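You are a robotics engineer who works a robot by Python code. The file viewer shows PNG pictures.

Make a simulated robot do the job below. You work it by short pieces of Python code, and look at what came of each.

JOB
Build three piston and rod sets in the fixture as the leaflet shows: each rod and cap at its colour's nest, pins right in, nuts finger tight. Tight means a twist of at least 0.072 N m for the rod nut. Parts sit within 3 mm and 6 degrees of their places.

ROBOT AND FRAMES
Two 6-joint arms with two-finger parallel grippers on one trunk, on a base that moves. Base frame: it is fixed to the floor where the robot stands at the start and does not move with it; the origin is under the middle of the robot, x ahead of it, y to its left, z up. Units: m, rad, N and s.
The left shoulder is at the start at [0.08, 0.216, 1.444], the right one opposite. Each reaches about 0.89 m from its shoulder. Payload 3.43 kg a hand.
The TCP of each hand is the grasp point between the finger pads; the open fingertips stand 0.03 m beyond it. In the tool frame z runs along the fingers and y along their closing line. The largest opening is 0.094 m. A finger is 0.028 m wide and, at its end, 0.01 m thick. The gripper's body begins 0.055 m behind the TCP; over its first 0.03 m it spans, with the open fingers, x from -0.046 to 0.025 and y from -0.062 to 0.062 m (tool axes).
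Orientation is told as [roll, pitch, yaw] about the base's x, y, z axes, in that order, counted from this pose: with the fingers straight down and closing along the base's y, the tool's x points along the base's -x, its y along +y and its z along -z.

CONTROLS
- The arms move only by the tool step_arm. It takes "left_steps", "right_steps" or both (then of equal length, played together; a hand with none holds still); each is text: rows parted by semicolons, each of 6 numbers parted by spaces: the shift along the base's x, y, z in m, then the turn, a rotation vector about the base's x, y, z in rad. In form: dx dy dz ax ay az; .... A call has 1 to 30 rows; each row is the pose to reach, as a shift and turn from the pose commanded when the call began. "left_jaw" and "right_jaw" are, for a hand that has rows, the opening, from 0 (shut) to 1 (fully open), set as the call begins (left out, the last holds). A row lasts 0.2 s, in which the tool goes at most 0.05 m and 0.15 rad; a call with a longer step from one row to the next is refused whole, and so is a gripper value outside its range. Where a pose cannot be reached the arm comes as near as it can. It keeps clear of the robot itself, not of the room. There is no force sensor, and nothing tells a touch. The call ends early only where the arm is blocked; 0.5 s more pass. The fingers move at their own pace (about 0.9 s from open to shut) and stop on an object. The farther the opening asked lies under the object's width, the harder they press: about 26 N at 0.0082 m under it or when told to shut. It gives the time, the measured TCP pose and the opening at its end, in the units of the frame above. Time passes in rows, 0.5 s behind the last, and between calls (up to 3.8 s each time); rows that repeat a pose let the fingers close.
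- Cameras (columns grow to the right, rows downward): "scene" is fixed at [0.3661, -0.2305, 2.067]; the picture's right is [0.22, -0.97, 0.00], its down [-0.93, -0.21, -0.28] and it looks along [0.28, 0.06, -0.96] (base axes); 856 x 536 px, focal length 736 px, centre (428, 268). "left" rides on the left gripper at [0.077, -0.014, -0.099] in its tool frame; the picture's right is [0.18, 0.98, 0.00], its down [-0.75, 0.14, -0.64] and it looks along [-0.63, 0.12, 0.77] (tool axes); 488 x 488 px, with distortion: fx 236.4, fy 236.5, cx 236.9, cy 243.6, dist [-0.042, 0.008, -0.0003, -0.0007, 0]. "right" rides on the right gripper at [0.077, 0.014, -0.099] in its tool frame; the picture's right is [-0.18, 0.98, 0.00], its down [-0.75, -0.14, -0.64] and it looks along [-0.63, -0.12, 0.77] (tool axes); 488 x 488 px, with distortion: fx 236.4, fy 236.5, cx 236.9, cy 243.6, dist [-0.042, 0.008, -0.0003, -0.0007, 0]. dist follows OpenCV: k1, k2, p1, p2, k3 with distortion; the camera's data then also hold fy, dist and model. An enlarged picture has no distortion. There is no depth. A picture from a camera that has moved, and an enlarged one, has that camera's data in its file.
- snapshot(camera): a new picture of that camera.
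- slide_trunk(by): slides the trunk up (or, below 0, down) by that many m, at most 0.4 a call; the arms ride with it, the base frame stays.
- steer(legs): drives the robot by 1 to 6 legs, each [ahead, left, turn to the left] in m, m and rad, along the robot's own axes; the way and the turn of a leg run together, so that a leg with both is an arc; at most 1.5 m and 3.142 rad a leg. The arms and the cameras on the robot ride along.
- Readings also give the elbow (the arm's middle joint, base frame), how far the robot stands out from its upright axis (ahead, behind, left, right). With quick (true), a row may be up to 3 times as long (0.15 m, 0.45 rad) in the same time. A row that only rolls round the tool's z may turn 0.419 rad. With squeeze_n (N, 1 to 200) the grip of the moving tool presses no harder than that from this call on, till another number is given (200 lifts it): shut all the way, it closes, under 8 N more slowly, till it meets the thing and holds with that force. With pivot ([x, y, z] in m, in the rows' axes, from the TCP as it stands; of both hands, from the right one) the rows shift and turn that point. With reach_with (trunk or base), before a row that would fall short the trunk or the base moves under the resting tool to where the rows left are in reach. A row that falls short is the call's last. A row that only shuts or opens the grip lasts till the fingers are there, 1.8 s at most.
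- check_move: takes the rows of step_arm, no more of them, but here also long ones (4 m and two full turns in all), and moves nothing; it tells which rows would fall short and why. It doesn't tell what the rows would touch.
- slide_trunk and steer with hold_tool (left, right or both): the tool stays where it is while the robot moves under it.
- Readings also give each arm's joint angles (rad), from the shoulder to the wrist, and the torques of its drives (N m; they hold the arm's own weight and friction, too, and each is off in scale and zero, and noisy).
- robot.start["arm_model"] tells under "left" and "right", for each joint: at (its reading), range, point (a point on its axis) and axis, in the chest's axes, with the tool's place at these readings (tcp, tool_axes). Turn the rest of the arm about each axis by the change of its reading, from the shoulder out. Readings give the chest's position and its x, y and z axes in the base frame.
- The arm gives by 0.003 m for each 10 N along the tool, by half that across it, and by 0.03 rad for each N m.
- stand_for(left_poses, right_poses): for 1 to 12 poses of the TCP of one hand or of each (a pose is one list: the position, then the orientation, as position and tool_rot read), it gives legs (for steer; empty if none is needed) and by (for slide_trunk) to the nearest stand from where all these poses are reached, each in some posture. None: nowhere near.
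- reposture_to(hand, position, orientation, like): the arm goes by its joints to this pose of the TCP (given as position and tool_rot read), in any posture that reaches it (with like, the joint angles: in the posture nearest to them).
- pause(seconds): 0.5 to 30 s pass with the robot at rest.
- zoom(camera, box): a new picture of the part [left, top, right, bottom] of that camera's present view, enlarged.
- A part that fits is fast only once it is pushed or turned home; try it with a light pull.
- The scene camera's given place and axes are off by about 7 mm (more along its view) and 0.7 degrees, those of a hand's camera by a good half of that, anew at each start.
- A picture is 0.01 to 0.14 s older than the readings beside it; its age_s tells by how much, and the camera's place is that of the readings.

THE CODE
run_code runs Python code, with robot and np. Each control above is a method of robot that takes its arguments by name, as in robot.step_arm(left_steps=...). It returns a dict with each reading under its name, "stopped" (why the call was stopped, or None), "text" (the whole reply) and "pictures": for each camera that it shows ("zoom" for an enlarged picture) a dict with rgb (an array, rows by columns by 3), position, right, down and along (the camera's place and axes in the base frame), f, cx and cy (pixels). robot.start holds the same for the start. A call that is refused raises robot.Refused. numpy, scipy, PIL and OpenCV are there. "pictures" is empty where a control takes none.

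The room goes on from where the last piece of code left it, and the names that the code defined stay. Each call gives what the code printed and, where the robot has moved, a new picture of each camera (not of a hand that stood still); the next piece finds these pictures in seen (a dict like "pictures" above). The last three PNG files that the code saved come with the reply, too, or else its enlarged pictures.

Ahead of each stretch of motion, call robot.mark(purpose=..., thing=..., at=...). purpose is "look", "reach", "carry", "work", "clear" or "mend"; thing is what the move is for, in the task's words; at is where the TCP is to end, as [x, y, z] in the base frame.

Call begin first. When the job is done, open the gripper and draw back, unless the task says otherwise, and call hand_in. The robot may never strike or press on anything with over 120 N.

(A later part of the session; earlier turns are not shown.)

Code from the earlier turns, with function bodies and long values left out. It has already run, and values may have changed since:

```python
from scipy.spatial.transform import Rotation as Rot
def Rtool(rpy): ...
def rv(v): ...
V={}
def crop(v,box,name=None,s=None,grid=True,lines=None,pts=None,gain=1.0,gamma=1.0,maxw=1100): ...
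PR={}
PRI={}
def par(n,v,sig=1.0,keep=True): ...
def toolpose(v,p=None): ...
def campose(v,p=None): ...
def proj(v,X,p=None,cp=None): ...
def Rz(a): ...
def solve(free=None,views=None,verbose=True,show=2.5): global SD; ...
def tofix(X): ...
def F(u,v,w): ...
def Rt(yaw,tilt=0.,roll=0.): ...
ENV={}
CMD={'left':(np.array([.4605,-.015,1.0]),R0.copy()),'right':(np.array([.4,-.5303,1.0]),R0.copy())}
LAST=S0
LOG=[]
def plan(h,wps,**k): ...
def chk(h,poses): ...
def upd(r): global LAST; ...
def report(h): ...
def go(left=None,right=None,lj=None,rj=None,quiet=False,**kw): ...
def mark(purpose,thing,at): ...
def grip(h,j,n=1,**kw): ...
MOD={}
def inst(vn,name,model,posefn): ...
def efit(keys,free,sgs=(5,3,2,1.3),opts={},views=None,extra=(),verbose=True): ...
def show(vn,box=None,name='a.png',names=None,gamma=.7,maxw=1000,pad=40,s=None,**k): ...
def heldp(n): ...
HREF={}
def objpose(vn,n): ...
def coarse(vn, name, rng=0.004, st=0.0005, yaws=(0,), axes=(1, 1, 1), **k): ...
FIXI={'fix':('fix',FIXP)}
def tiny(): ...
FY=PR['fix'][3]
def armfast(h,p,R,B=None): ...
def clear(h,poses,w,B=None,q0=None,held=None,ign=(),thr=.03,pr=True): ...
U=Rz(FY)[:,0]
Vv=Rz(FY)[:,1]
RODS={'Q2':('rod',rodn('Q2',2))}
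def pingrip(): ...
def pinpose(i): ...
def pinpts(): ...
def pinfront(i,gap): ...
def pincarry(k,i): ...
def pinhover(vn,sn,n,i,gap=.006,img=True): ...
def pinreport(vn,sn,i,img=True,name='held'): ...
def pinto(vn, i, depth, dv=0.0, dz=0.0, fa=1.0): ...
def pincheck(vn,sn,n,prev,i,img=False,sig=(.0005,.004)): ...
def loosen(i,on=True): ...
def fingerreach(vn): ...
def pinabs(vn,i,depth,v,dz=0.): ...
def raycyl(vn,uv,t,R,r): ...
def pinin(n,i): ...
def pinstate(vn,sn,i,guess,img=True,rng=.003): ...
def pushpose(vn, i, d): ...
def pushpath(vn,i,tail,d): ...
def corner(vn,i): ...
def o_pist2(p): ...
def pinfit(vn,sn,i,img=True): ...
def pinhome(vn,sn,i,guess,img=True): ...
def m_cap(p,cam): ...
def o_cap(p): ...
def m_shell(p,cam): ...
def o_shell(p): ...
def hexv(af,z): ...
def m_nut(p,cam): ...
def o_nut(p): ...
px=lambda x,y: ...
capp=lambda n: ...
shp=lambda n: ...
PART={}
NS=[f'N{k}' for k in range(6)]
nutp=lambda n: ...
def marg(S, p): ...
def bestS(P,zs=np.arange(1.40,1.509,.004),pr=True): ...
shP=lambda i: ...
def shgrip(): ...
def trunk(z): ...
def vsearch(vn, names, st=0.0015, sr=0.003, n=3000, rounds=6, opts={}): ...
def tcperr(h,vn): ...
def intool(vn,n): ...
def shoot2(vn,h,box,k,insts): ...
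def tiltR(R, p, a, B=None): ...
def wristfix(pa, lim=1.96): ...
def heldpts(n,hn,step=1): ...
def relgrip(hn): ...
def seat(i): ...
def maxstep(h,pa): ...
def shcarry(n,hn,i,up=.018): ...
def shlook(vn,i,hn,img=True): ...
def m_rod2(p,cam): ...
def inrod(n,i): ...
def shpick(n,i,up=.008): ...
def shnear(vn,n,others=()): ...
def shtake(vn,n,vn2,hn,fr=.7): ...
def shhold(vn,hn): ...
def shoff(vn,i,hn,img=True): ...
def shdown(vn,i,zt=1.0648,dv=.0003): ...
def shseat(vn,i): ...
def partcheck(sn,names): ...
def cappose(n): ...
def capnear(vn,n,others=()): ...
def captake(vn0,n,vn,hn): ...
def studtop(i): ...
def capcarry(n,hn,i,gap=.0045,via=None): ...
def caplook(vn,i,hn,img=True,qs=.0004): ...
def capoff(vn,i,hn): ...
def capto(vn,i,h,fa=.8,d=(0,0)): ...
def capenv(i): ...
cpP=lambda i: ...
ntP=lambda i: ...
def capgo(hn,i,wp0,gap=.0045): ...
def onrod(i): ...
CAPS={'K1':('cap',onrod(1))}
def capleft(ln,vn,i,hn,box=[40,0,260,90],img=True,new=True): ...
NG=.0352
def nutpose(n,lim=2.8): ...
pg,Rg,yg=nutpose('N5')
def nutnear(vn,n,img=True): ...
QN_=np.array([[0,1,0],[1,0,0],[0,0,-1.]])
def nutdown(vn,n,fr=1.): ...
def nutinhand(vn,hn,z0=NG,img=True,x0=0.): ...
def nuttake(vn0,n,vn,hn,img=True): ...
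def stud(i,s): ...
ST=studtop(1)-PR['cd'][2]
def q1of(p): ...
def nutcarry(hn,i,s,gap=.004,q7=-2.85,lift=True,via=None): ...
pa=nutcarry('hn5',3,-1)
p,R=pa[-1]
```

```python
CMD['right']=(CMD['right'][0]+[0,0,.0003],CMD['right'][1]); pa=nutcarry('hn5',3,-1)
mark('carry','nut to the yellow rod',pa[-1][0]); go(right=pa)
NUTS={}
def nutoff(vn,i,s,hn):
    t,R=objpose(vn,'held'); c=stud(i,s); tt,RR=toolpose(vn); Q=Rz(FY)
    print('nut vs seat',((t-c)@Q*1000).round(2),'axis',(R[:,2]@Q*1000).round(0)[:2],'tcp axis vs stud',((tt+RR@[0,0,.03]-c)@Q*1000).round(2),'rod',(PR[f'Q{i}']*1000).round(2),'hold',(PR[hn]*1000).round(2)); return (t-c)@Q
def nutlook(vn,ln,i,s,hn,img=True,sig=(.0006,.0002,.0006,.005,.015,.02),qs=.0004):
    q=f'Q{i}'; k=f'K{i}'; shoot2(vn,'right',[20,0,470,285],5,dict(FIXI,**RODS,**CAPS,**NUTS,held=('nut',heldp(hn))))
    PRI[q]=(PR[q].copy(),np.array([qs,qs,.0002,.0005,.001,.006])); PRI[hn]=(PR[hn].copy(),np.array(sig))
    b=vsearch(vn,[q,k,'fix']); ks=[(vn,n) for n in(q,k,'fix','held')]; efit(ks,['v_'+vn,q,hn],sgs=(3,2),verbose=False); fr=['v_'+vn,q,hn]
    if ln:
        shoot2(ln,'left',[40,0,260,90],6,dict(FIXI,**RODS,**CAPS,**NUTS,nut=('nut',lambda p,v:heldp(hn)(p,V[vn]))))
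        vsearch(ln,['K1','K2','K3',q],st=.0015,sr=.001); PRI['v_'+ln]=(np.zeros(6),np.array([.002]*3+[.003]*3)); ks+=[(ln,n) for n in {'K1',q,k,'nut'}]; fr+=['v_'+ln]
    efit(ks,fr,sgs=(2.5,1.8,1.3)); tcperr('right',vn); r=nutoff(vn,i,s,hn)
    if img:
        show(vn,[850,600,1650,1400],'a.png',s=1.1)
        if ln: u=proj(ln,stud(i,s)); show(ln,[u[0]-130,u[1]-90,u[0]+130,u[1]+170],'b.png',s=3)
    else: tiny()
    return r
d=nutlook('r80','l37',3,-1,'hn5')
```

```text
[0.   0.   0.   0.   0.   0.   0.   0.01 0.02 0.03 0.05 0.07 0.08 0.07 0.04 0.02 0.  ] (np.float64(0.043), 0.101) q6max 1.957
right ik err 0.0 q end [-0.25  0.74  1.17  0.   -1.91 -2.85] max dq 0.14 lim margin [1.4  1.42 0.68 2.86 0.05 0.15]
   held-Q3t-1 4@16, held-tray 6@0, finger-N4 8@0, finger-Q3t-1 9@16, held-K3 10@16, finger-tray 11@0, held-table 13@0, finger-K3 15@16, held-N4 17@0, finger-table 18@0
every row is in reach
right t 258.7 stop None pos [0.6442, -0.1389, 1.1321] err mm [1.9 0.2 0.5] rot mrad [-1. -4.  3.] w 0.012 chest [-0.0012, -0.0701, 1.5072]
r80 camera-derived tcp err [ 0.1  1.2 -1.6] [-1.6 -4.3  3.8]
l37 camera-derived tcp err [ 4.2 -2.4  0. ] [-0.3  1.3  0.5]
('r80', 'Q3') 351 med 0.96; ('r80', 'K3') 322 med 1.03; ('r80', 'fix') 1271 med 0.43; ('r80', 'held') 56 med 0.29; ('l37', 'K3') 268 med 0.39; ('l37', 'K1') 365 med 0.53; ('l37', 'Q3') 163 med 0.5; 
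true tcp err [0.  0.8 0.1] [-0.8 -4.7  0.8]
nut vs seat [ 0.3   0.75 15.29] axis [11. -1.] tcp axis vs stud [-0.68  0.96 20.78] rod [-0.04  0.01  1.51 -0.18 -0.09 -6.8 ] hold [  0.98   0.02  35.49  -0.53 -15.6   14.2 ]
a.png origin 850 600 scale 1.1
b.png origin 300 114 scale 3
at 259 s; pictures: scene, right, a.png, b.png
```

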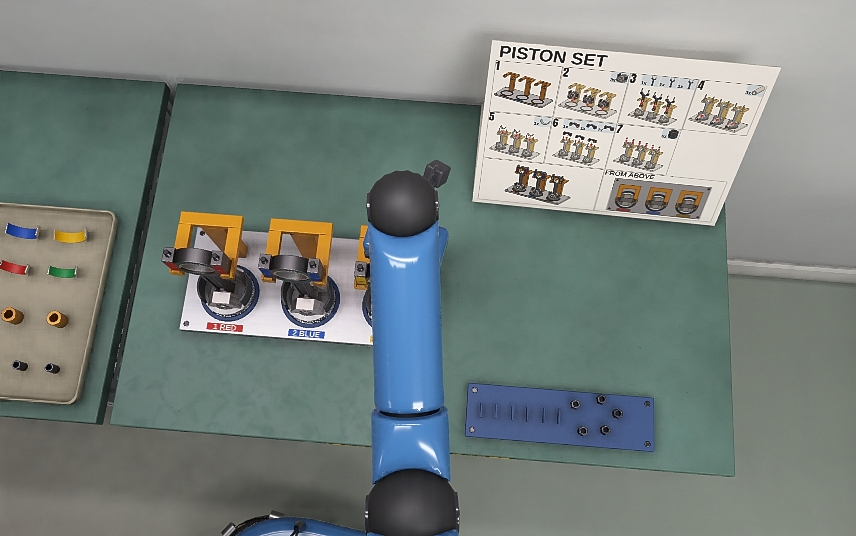

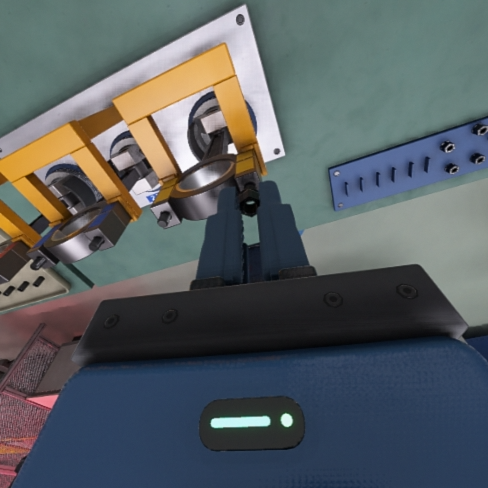

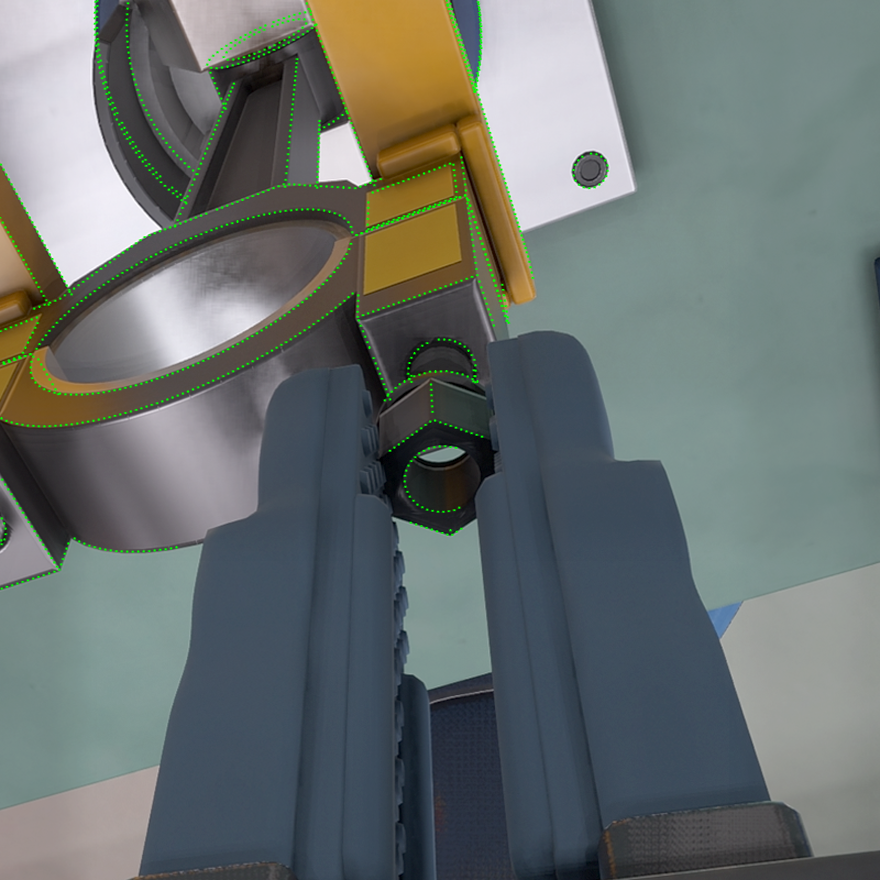

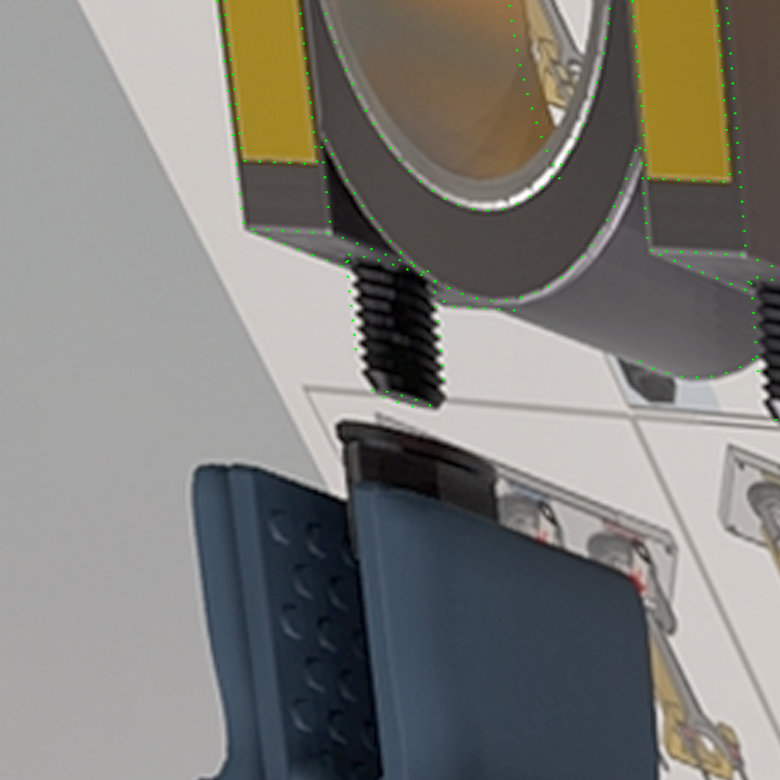

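```python
def wire(ln,t,R,m='nut',c=None,name='b.png',s=3.5):
    o=campose(V[ln])[0]; L=[(proj(ln,x@R.T+t),(0,255,0)) for x in MOD[m](PR,(o-t)@R).values()]; u=proj(ln,t if c is None else c)
    crop(ln,[u[0]-90,u[1]-90,u[0]+90,u[1]+90],name,s=s,lines=L,gamma=.6)
wire('l37',*objpose('r80','held'),s=5)
```

```text
b.png origin 349 174 scale 5
at 259 s; pictures: b.png
```

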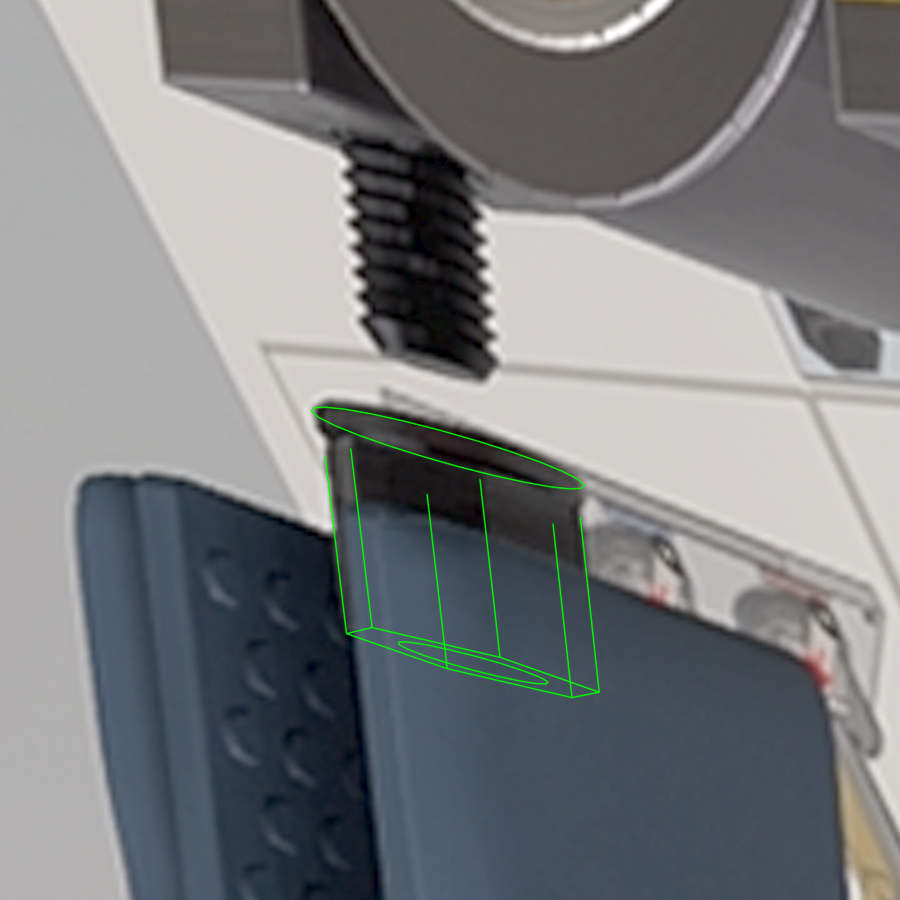

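```python
def nutto(vn,i,s,h,fr=.85,d=(0,0)):
    t,R=objpose(vn,'held'); c=stud(i,s)+Rz(FY)@[d[0],d[1],h]; p,Q=V[vn]['cmd']['right']; e=c-t; e[:2]*=fr; print('move',(e@Rz(FY)*1000).round(2)); return p+e,Q
g=nutto('r80',3,-1,.0075); p,Q=CMD['right']; mark('work','nut onto the stud',g[0])
go(right=plan('right',[(np.r_[g[0][:2],p[2]-.002],Q,.008),(*g,.012)],smooth=.2))
d=nutlook('r81','l38',3,-1,'hn5',img=False); wire('l38',*objpose('r81','held'),s=4); print(LAST['right_joint torques'])
```

```text
move [-0.26 -0.64 -7.79]
right t 260.0 stop None pos [0.6437, -0.1398, 1.1238] err mm [ 1.5 -0.1 -0. ] rot mrad [-1. -4.  1.] w 0.012 chest [-0.001, -0.07, 1.5071]
r81 camera-derived tcp err [ 0.3 -0.2  0.1] [-2.2 -1.7  2.9]
l38 camera-derived tcp err [ 4.4 -2.3  0. ] [-0.4  1.4  0.5]
('r81', 'Q3') 346 med 0.89; ('r81', 'K3') 307 med 0.87; ('r81', 'fix') 1298 med 0.45; ('r81', 'held') 61 med 0.24; ('l38', 'K3') 267 med 0.41; ('l38', 'K1') 363 med 0.51; ('l38', 'Q3') 153 med 0.45; 
true tcp err [-0.1  0.5 -0.5] [-1.1 -3.4  0.2]
nut vs seat [-0.1  -0.23  6.99] axis [11. -0.] tcp axis vs stud [-1.08 -0.03 12.44] rod [-0.05  0.05  1.43 -0.13 -1.5  -7.11] hold [  0.99   0.01  35.46  -0.92 -14.36  17.83]
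b.png origin 341 142 scale 4
[0.1, 14.89, 0.18, 8.23, 0.16, 0.01, 0.02]
at 260 s; pictures: scene, right, t.png, b.png
```

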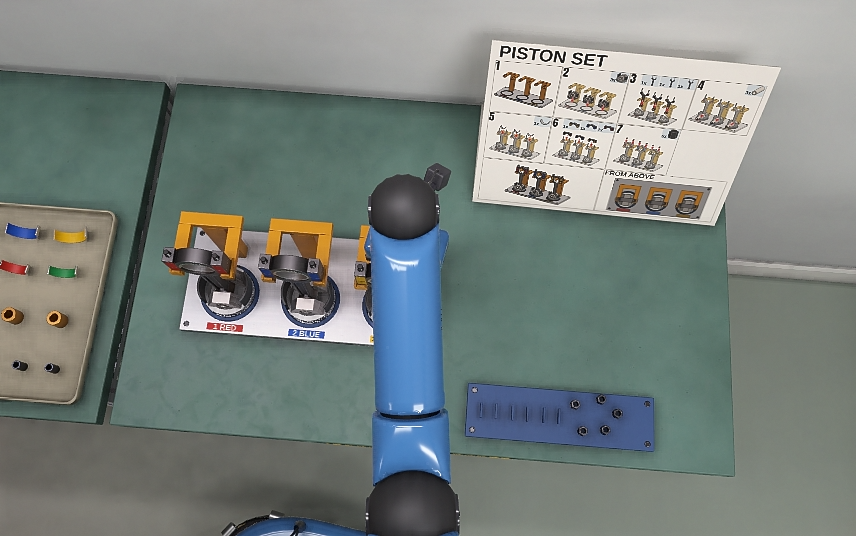

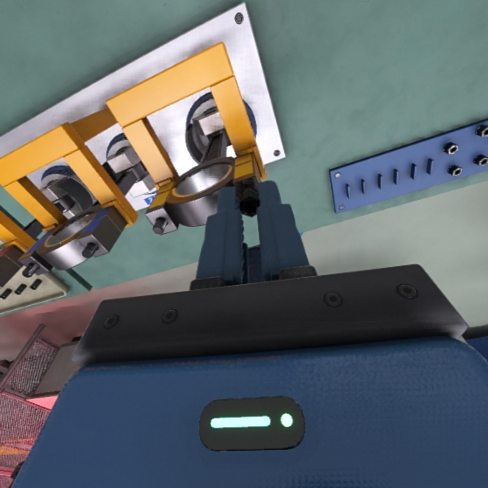

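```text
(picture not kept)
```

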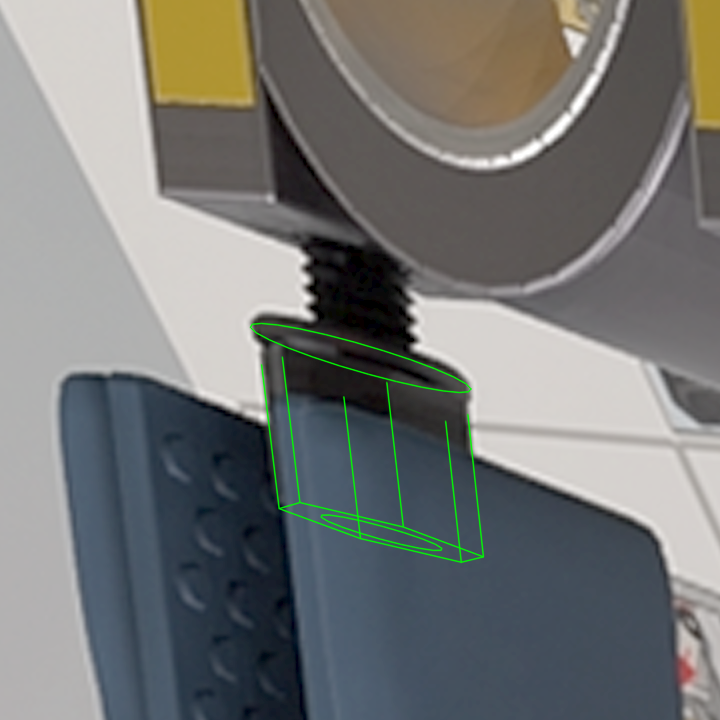

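```python
g=nutto('r81',3,-1,.002,fr=.6); mark('work','nut onto the stud',g[0])
go(right=plan('right',[(*g,.012)],smooth=.2))
d=nutlook('r82','l39',3,-1,'hn5',img=False); wire('l39',*objpose('r82','held'),s=4); print(LAST['right_joint torques'])
```

```text
move [ 0.06  0.14 -4.99]
right t 260.8 stop None pos [0.6429, -0.1396, 1.123] err mm [ 0.7 -0.   4.2] rot mrad [-0. -5. -1.] w 0.012 chest [-0.0021, -0.0703, 1.5068]
r82 camera-derived tcp err [-0.2  1.4  3. ] [-1.  -6.1  1.7]
l39 camera-derived tcp err [ 2.3 -0.4 -0.4] [-1.3 -0.5  0.5]
('r82', 'Q3') 342 med 0.83; ('r82', 'K3') 300 med 0.92; ('r82', 'fix') 1298 med 0.43; ('r82', 'held') 60 med 0.21; ('l39', 'K3') 268 med 0.5; ('l39', 'K1') 364 med 0.54; ('l39', 'Q3') 143 med 0.51; 
true tcp err [-0.5  0.3  3.4] [-0.2 -8.  -0.5]
nut vs seat [0.06 0.11 6.05] axis [3. 0.] tcp axis vs stud [-1.02  0.32 11.49] rod [-0.19 -0.27  1.36 -0.07 -2.82 -7.62] hold [  1.06   0.01  35.45  -1.1  -11.09  17.85]
b.png origin 342 137 scale 4
[-0.24, 11.36, 0.09, 5.75, 0.19, -0.34, 0.02]
at 261 s; pictures: scene, t.png, b.png
```

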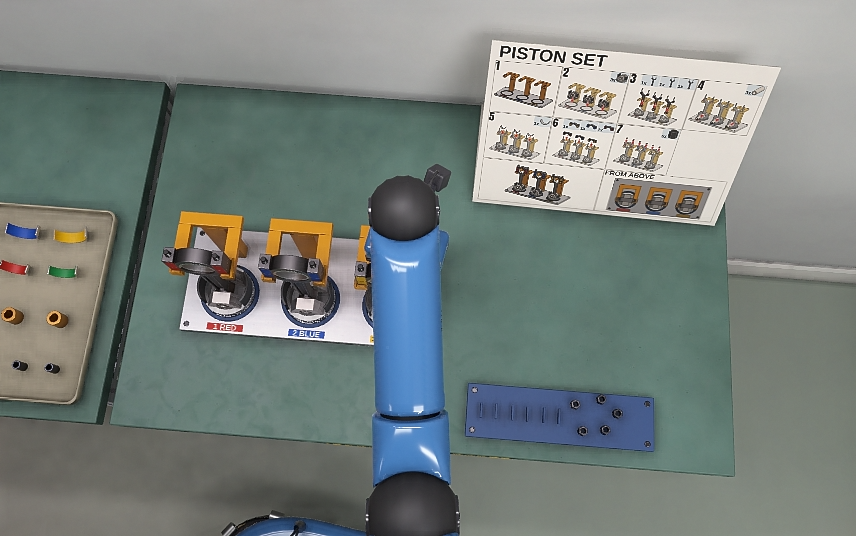

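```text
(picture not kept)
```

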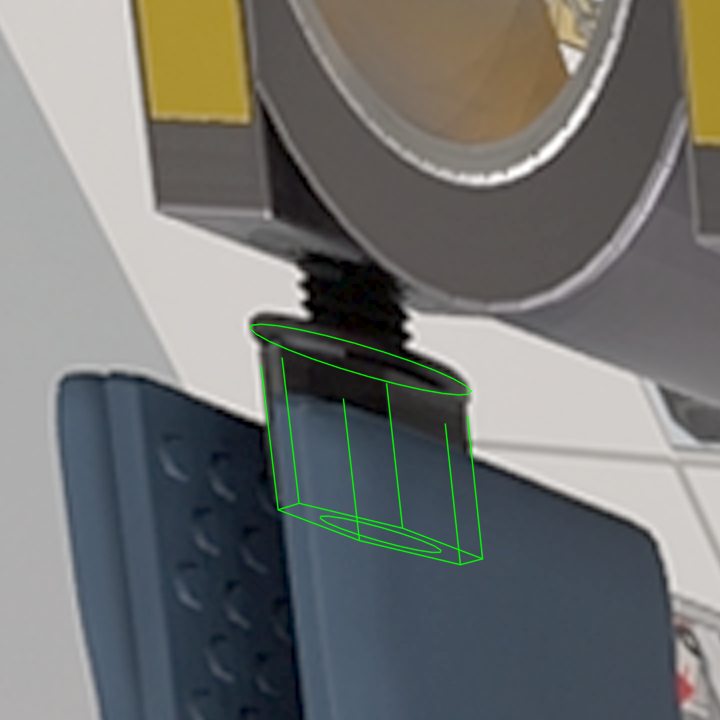

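```python
def rollrows(ang,ecc=0.,dz=0.,rate=.36,d=(0,0,0)):
    # ang < 0: clockwise seen from above; about an upright axis ecc along the tool's x
    p,Q=CMD['right']; n=max(2,int(np.ceil(abs(ang)/rate+.9))); w=np.ones(n); w[0]=w[-1]=.55; f=np.cumsum(w)/w.sum(); e=Q@[ecc,0,0]; e[2]=0
    S=[e-Rz(ang*x)@e+[0,0,dz*x]+np.array(d)*x for x in f]
    return '; '.join(f'{s[0]:.5f} {s[1]:.5f} {s[2]:.5f} 0 0 {ang*x:.5f}' for s,x in zip(S,f)),(p+S[-1],Rz(ang)@Q)
def roll(ang,ecc=0.,dz=0.,rate=.36,d=(0,0,0),jaw=None):
    txt,end=rollrows(ang,ecc,dz,rate,d); a=dict(right_steps=txt,quick=True)
    if jaw is not None: a['right_jaw']=jaw
    r=robot.step_arm(**a); upd(r); CMD['right']=end; LOG[-1]['cmd']=dict(CMD)
    if r['stopped']: print('STOPPED',r['text'])
    report('right'); print('   q7',r['right_joint angles'][6],'torques',r['right_joint torques']); return r
print(robot.check_move(right_steps=rollrows(-5.7,.001,-.001)[0])['text'])
mark('work','nut',CMD['right'][0]); roll(-1.6,PR['hn5'][0],rate=.25)
d=nutlook('r83','l40',3,-1,'hn5',img=False); wire('l40',*objpose('r83','held'),s=4)
```

```text
every row is in reach
right t 262.7 stop None pos [0.6439, -0.1397, 1.1222] err mm [ 0.6 -1.1  3.4] rot mrad [-5. -2.  4.] w 0.012 chest [-0.0018, -0.0703, 1.5067]
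   q7 -1.253 torques [-0.35, 11.96, 0.32, 5.4, 0.19, -0.23, 0.01]
r83 camera-derived tcp err [-1.   1.7  2.1] [-4.3  1.   6.4]
l40 camera-derived tcp err [ 2.5 -0.4 -0.4] [-1.5 -0.3  0.6]
('r83', 'Q3') 146 med 0.83; ('r83', 'K3') 116 med 0.31; ('r83', 'fix') 802 med 0.44; ('r83', 'held') 57 med 0.26; ('l40', 'K3') 259 med 0.39; ('l40', 'K1') 364 med 0.52; ('l40', 'Q3') 139 med 0.51; 
true tcp err [-0.1  0.1  3.2] [-3.7  0.2  6. ]
nut vs seat [ 0.1  -0.05  5.73] axis [-1. -9.] tcp axis vs stud [ 0.32  1.02 11.09] rod [-0.14 -0.42  1.53  0.05 -2.64 -9.59] hold [  1.08   0.    35.37  -1.07 -13.08  19.25]
b.png origin 342 136 scale 4
at 263 s; pictures: scene, right, t.png, b.png
```

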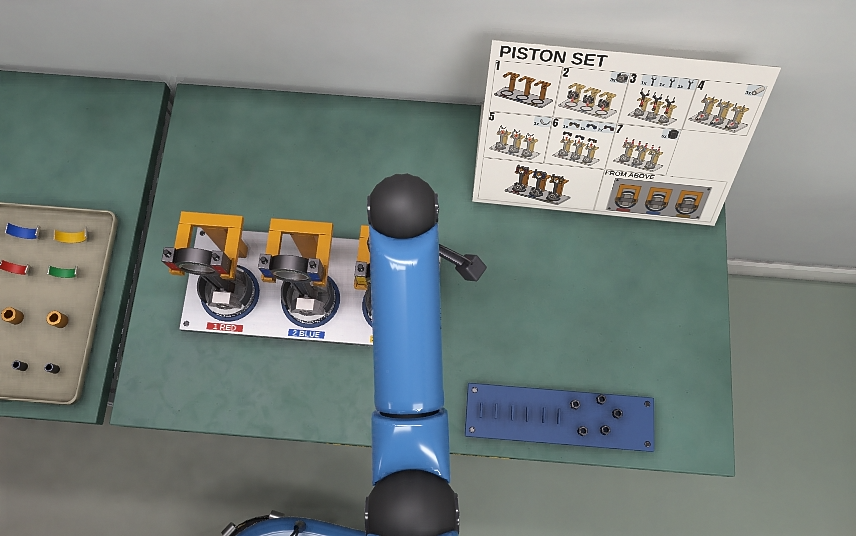

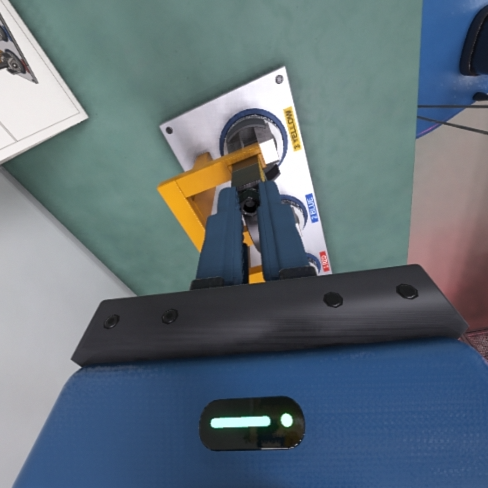

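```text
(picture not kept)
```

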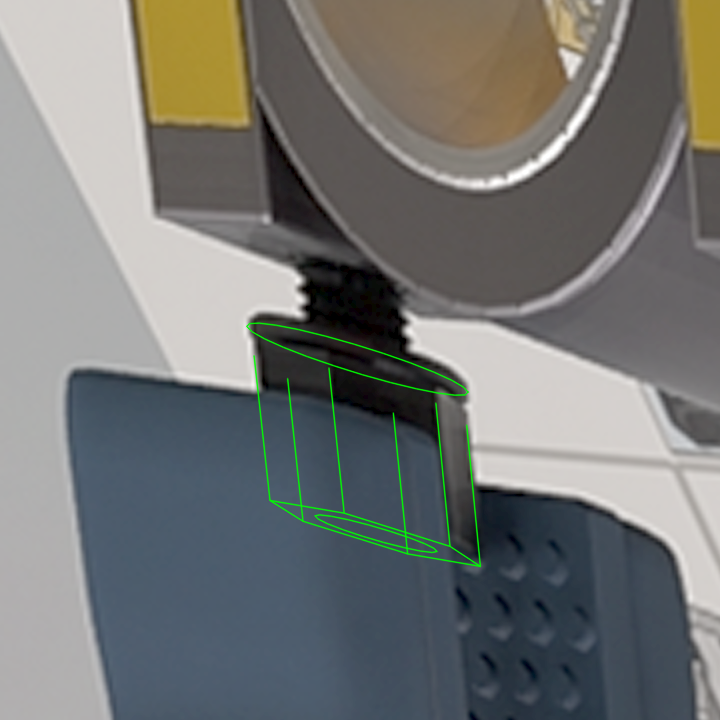

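```python
PITCH=.00125/(2*np.pi); S5=5*np.pi/3
def roll(ang,ecc=0.,dz=0.,rate=.41,d=(0,0,0),jaw=None,quiet=False):
    txt,end=rollrows(ang,ecc,dz,rate,d); a=dict(right_steps=txt)
    if jaw is not None: a=dict(right_steps='0 0 0 0 0 0; '+txt,right_jaw=jaw)
    t0=LAST['time_s']
    try: r=robot.step_arm(**a); how='plain'
    except robot.Refused as e: r=robot.step_arm(quick=True,**a); how='quick'
    upd(r); CMD['right']=end; LOG[-1]['cmd']=dict(CMD)
    if r['stopped']: print('STOPPED',r['text'])
    p,R=end; print(how,'rows',txt.count(';')+1,'dt',round(r['time_s']-t0,1),'err',((np.array(r['right_position'])-p)*1000).round(1),(Rot.from_matrix(Rtool(r['right_tool_rot'])@R.T).as_rotvec()*1000).round(0),'w',r['right_width'],'q7',r['right_joint angles'][6],'tq',r['right_joint torques'][1],r['right_joint torques'][6]); return r
mark('work','nut',CMD['right'][0]); roll(-4.1,PR['hn5'][0])
d=nutlook('r84','l41',3,-1,'hn5',img=False); wire('l41',*objpose('r84','held'),s=4)
```

```text
plain rows 11 dt 2.5 err [0.6 0.6 2.2] [-3. -5.  5.] w 0.0122 q7 2.843 tq 11.94 0.02
r84 camera-derived tcp err [-0.1  0.5  1.6] [-2.  -5.9  6.9]
l41 camera-derived tcp err [ 1.9  0.  -0.5] [-1.8 -0.7  0.7]
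('r84', 'Q3') 377 med 0.76; ('r84', 'K3') 346 med 0.66; ('r84', 'fix') 1473 med 0.47; ('r84', 'held') 63 med 0.37; ('l41', 'K3') 265 med 0.46; ('l41', 'K1') 364 med 0.51; ('l41', 'Q3') 141 med 0.61; 
true tcp err [-0.4  0.6  2.5] [-3.1 -6.2  7.6]
nut vs seat [0.11 0.39 5.05] axis [4. 9.] tcp axis vs stud [-0.91 -0.06 10.32] rod [-0.14 -0.25  1.59  0.24 -3.65 -9.91] hold [  1.1   -0.04  35.27  -0.95 -10.83  11.2 ]
b.png origin 342 132 scale 4
at 265 s; pictures: scene, right, t.png, b.png
```

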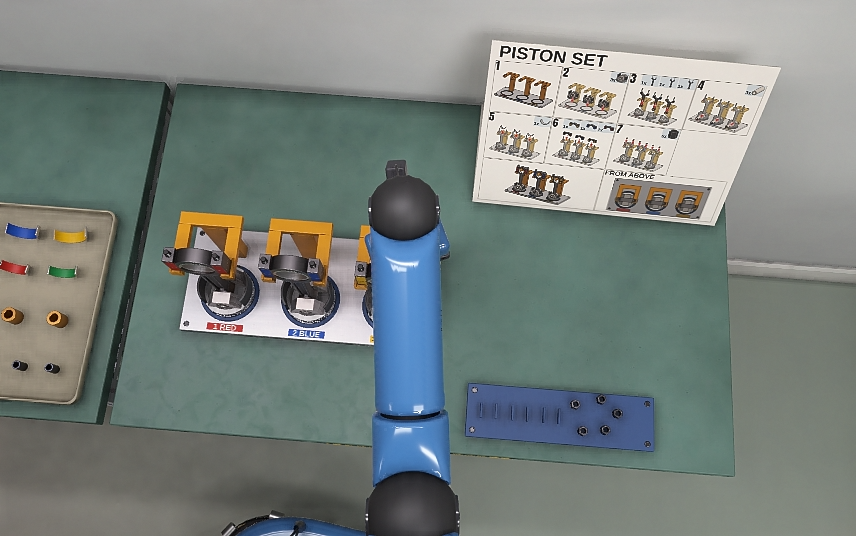

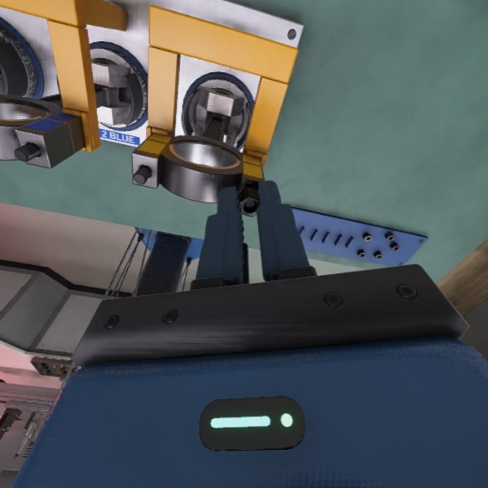

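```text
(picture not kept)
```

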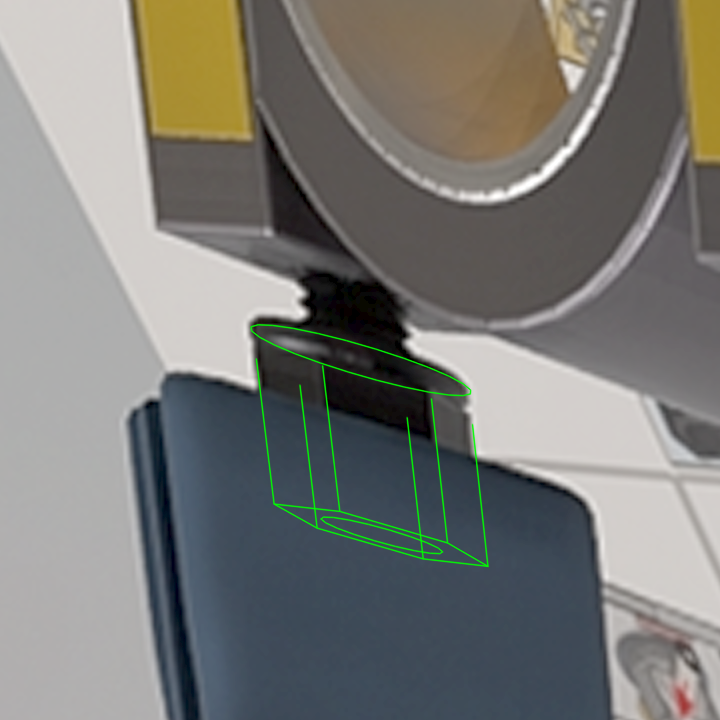

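```python
NANG={}
def nutfix(i,s):
    n=f'nf{i}{s}'
    return lambda p,v:(lambda t,R:(t+R@(np.array([0,s*.03386,p['rd'][0]+p['cd'][2]])+p[n][:3]),R@rv([p[n][4],p[n][5],0])@Rz(p[n][3])))(*RODS[f'Q{i}'][1](p,v))
def freelook(vn,ln,i,s,h,img=True,ang=None):
    # the nut stands on its stud, not in the hand
    n=f'nf{i}{s}'; q=f'Q{i}'; k=f'K{i}'; Q=CMD['right'][1]; a0=(np.arctan2(Q[1,1],Q[0,1])-FY-PR[q][5]) if ang is None else ang
    par(n,[0,0,h,a0,0,0],[.0002,.0002,.0005,.15,.005,.005],keep=False); NUTS[n]=('nut',nutfix(i,s))
    shoot2(vn,'right',[20,0,470,285],5,dict(FIXI,**RODS,**CAPS,**NUTS)); PRI[q]=(PR[q].copy(),np.array([.0004,.0004,.0002,.0005,.001,.006]))
    vsearch(vn,[q,k,'fix']); ks=[(vn,m) for m in(q,k,'fix')]; efit(ks,['v_'+vn,q],sgs=(3,2),verbose=False); ks+=[(vn,n)]; fr=['v_'+vn,q,n]
    if ln:
        shoot2(ln,'left',[40,0,260,90],6,dict(FIXI,**RODS,**CAPS,**NUTS)); vsearch(ln,['K1','K2','K3',q],st=.0015,sr=.001); PRI['v_'+ln]=(np.zeros(6),np.array([.002]*3+[.003]*3)); ks+=[(ln,m) for m in {'K1',q,k,n}]; fr+=['v_'+ln]
    efit(ks,fr,sgs=(4,2.5,1.8,1.3),verbose=False); tt,RR=toolpose(vn); c=stud(i,s); e=(tt+RR@[0,0,.03]-c)@Rz(FY); a,Qn=intool(vn,n); fl=np.arctan2(Qn[1,0],Qn[0,0])%(np.pi/3)-np.pi/6
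    print('nut h',round(PR[n][2]*1000,2),'+-',round(SD[n][2]*1000,2),'flats off',round(fl,3),'fingertips vs boss',(e*1000).round(2),'rod',(PR[q]*1000).round(2))
    if img:
        show(vn,[1000,750,1500,1200],'a.png',s=1.5)
        if ln: wire(ln,*objpose(vn,n),s=3.5)
    else: tiny()
    return e,fl,PR[n][2]
mark('work','nut',CMD['right'][0]); roll(S5,d=.0009*U,jaw=.215)
e,fl,h=freelook('r85','l42',3,-1,.0049)
```

```text
plain rows 14 dt 3.6 err [ 0.1  1.2 -0.2] [-6.  2.  6.] w 0.0203 q7 -2.393 tq 14.62 0.04
r85 camera-derived tcp err [-0.8 -0.1 -1. ] [-6.4  3.7  9.5]
l42 camera-derived tcp err [ 2.8 -0.5 -0.6] [-1.5  0.1  0.6]
nut h 4.81 +- 0.18 flats off 0.003 fingertips vs boss [-0.74 -0.09  8.08] rod [-0.03 -0.33  1.57  0.2  -3.91 -8.64]
a.png origin 1000 750 scale 1.5
b.png origin 341 133 scale 3.5
at 269 s; pictures: scene, right, a.png, b.png
```

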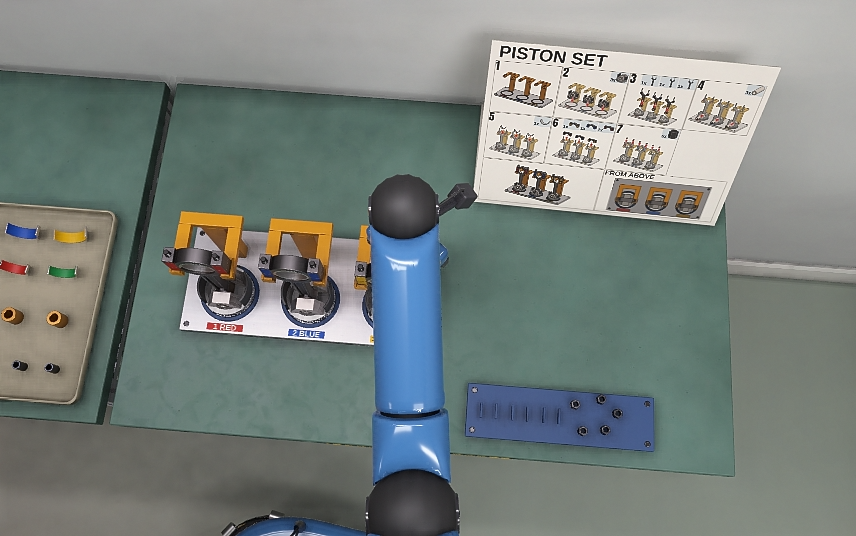

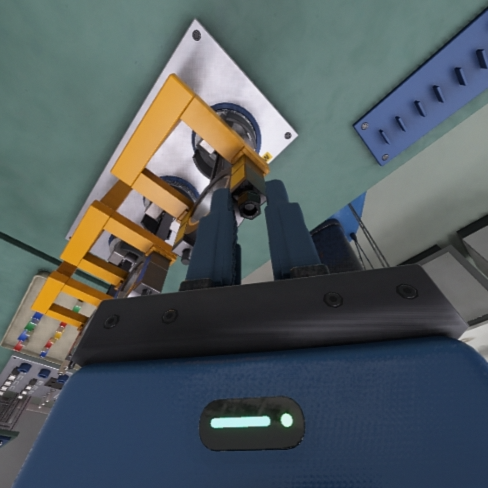

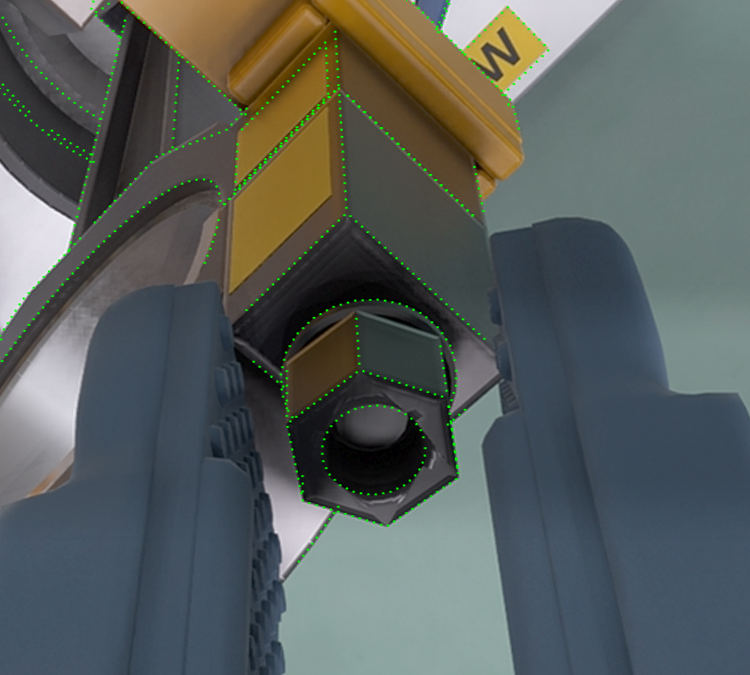

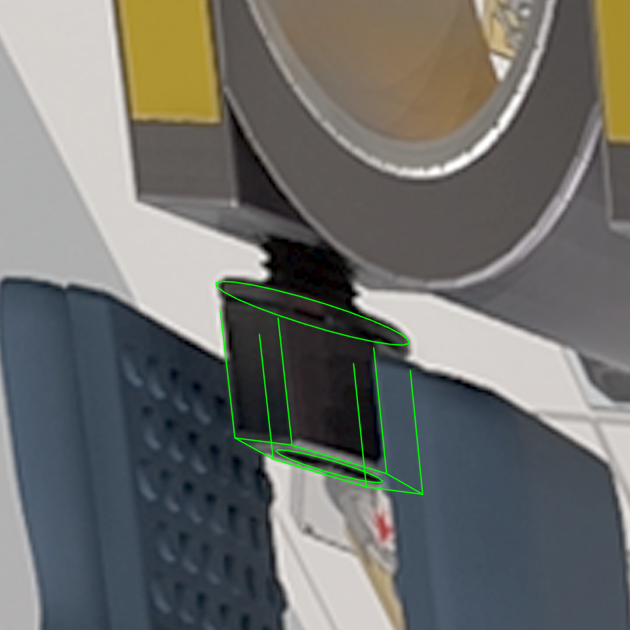

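```python
VC=[85,42]
def nv(): VC[0]+=1; VC[1]+=1; return f'r{VC[0]}',f'l{VC[1]}'
def stroke(e,ang=S5):
    Q=CMD['right'][1]; w=-Rz(FY)@np.r_[e[:2],0]; x=float(w@Q[:,0]); y=float(w@Q[:,1])
    roll(-ang,ecc=x,dz=-PITCH*ang,d=.7*y*Q[:,1]*[1,1,0],jaw=0); return x
def back(x,dz=0.,ang=S5):
    Q=CMD['right'][1]; roll(ang,d=x*Q[:,0]*[1,1,0]+[0,0,dz],jaw=.215)
def cycle(i,s,e,h,tips,img=False):
    x=stroke(e); w=LAST['right_width']; h1=h-PITCH*S5
    if w>.0126: print('width rose',w); return None
    back(x,dz=float(np.clip(tips-(e[2]-PITCH*S5),-.0015,.0015))); return freelook(*nv(),i,s,h1,img=img)
mark('work','nut',CMD['right'][0])
for k,tips in enumerate((.0072,.0068,.0066)):
    r=cycle(3,-1,e,h,tips,img=k==2)
    if r is None: break
    e,fl,h=r
    if abs(fl)>.12 or np.hypot(*e[:2])>.0018: print('halt'); break
```

```text
plain rows 14 dt 3.9 err [-1.3 -0.3 -0.2] [-0. -7. -1.] w 0.0122 q7 2.85 tq 13.57 0.03
plain rows 14 dt 3.8 err [1.1 0.5 0.1] [-4.  3.  6.] w 0.0204 q7 -2.393 tq 14.79 0.02
r86 camera-derived tcp err [-0.7  0.6  0.2] [-3.9  3.   7.2]
l43 camera-derived tcp err [ 3.  -1.6 -1. ] [ 0.5 -1.  -1.4]
nut h 3.88 +- 0.17 flats off 0.002 fingertips vs boss [ 0.47 -0.34  6.79] rod [ 0.03 -0.58  1.55  0.15 -4.05 -5.44]
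plain rows 14 dt 3.8 err [1.9 0.4 0.3] [ 2. -6.  3.] w 0.0122 q7 2.848 tq 15.02 0.02
plain rows 14 dt 4.0 err [0.6 0.5 0.5] [-5. -3.  4.] w 0.0202 q7 -2.391 tq 14.19 0.03
r87 camera-derived tcp err [-0.3  0.1 -0.3] [-4.6 -1.1  5.1]
l44 camera-derived tcp err [ 3.  -1.5 -1. ] [ 0.5 -1.  -1.4]
nut h 3.08 +- 0.18 flats off 0.011 fingertips vs boss [-0.18  0.26  6.97] rod [ 0.22 -0.54  1.57  0.07 -3.99 -5.23]
plain rows 14 dt 4.3 err [0.6 0.6 1.4] [ 2. -5.  4.] w 0.0124 q7 2.845 tq 13.48 0.0
plain rows 14 dt 3.9 err [0.7 1.  0.3] [-7.  0.  7.] w 0.0202 q7 -2.393 tq 14.73 0.04
r88 camera-derived tcp err [ 1.   1.  -0.8] [-5.7  1.1  7.8]
l45 camera-derived tcp err [ 3.  -1.5 -1. ] [ 0.5 -1.  -1.4]
nut h 2.24 +- 0.18 flats off 0.007 fingertips vs boss [0.92 0.56 5.87] rod [ 0.27 -0.5   1.59  0.03 -4.12 -4.43]
a.png origin 1000 750 scale 1.5
b.png origin 340 123 scale 3.5
at 293 s; pictures: scene, t.png, a.png, b.png
```

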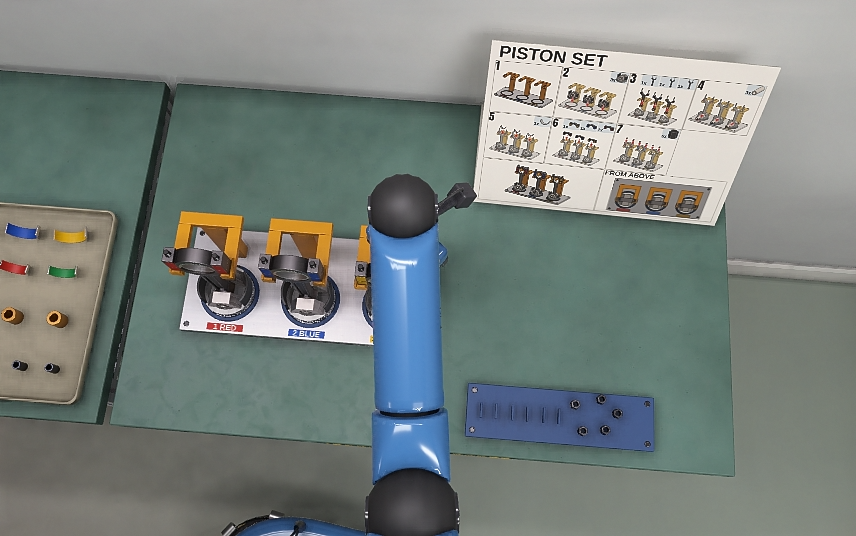

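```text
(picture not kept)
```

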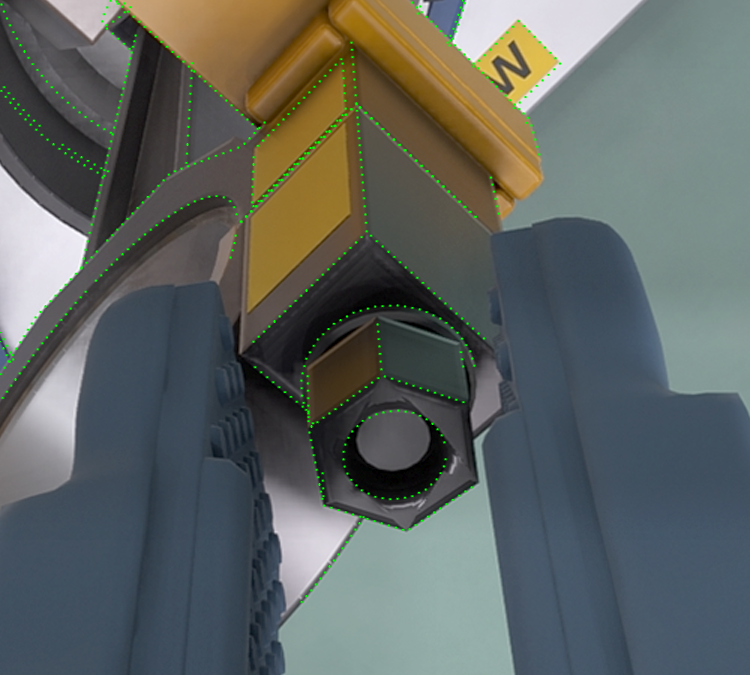

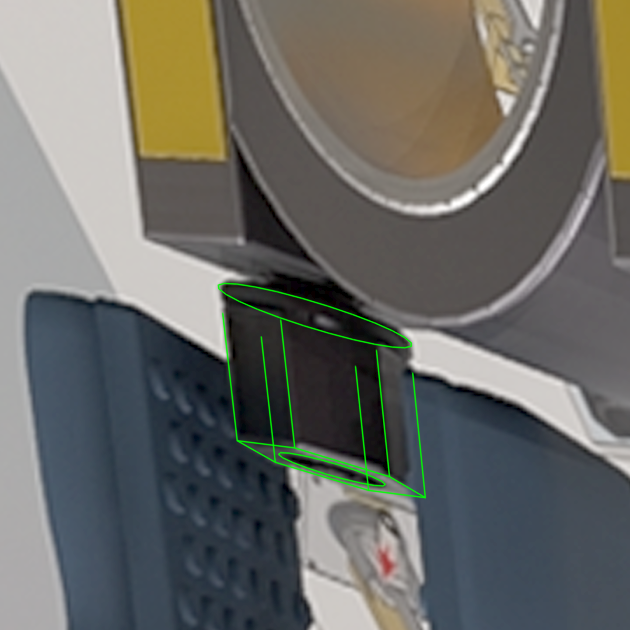

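```python
PITCH=.001/(2*np.pi)
mark('work','nut',CMD['right'][0])
for k,tips in enumerate((.0062,.0058)):
    r=cycle(3,-1,e,h,tips,img=k==1)
    if r is None: break
    e,fl,h=r
    if abs(fl)>.12 or np.hypot(*e[:2])>.0018 or h<.0009: print('halt'); break
```

```text
plain rows 14 dt 3.9 err [ 0.8 -0.1 -0.6] [-3. -2.  2.] w 0.0124 q7 2.85 tq 14.77 0.05
plain rows 14 dt 3.9 err [ 1.1  0.3 -1.4] [-7.  2.  8.] w 0.0203 q7 -2.395 tq 14.78 0.02
r89 camera-derived tcp err [-0.2 -0.5 -1.5] [-7.1  1.4  9.2]
l46 camera-derived tcp err [ 3.  -1.5 -1. ] [ 0.5 -1.1 -1.4]
nut h 1.49 +- 0.17 flats off 0.011 fingertips vs boss [-0.3  -0.2   5.52] rod [ 0.23 -0.51  1.58  0.02 -4.21 -4.58]
plain rows 14 dt 3.8 err [ 0.8  1.9 -0.3] [ 1. -6.  5.] w 0.0124 q7 2.845 tq 14.33 0.17
plain rows 14 dt 3.9 err [ 0.2  0.4 -0.4] [-5. -2.  9.] w 0.0202 q7 -2.395 tq 14.33 0.03
r90 camera-derived tcp err [ 0.8  1.3 -1.1] [-4.3 -2.4  9.5]
l47 camera-derived tcp err [ 3.  -1.6 -1. ] [ 0.6 -1.1 -1.5]
nut h 0.69 +- 0.17 flats off -0.027 fingertips vs boss [-0.16  0.45  6.46] rod [ 0.14 -0.6   1.59  0.   -4.12 -7.19]
a.png origin 1000 750 scale 1.5
b.png origin 339 117 scale 3.5
halt
at 308 s; pictures: scene, t.png, a.png, b.png
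```

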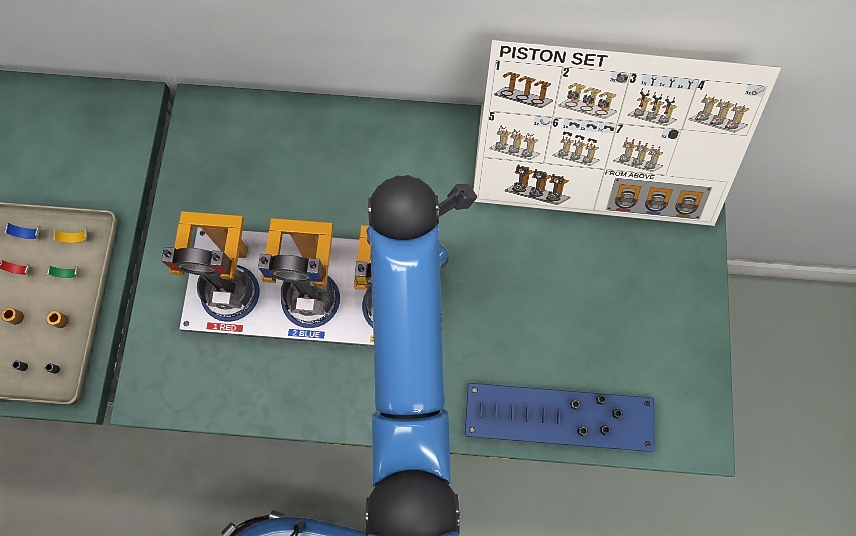

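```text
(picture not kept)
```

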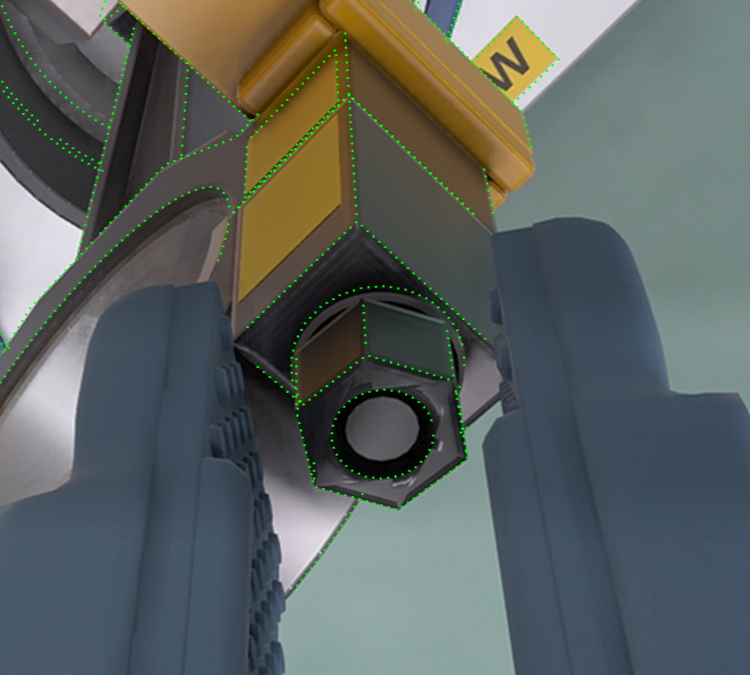

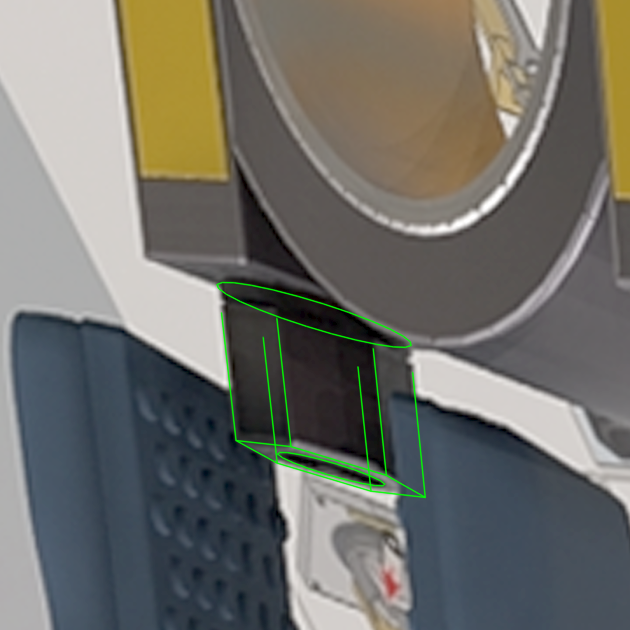

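```python
mark('work','nut finger tight',CMD['right'][0])
Q=CMD['right'][1]; w=-Rz(FY)@np.r_[e[:2],0]; x=float(w@Q[:,0])
roll(-.25,ecc=x,rate=.1,jaw=0)
a0=PR['nf3-1'][3]
e2,fl2,h2=freelook(*nv(),3,-1,h,ang=a0-.1); print('nut turned',PR['nf3-1'][3]-a0)
```

```text
plain rows 4 dt 2.3 err [ 0.2  0.1 -0.8] [-3.  3.  6.] w 0.0127 q7 -2.142 tq 15.52 0.15
r91 camera-derived tcp err [-0.9  0.8 -1.1] [-4.5  2.1  7.9]
l48 camera-derived tcp err [ 3.5 -1.6 -1.2] [ 0.6 -0.5 -1.5]
nut h 0.61 +- 0.2 flats off -0.155 fingertips vs boss [-0.1   0.07  5.83] rod [ 0.04 -0.45  1.66 -0.02 -3.84 -9.13]
a.png origin 1000 750 scale 1.5
b.png origin 338 117 scale 3.5
nut turned -0.12017644987864662
at 310 s; pictures: scene, right, a.png, b.png
```

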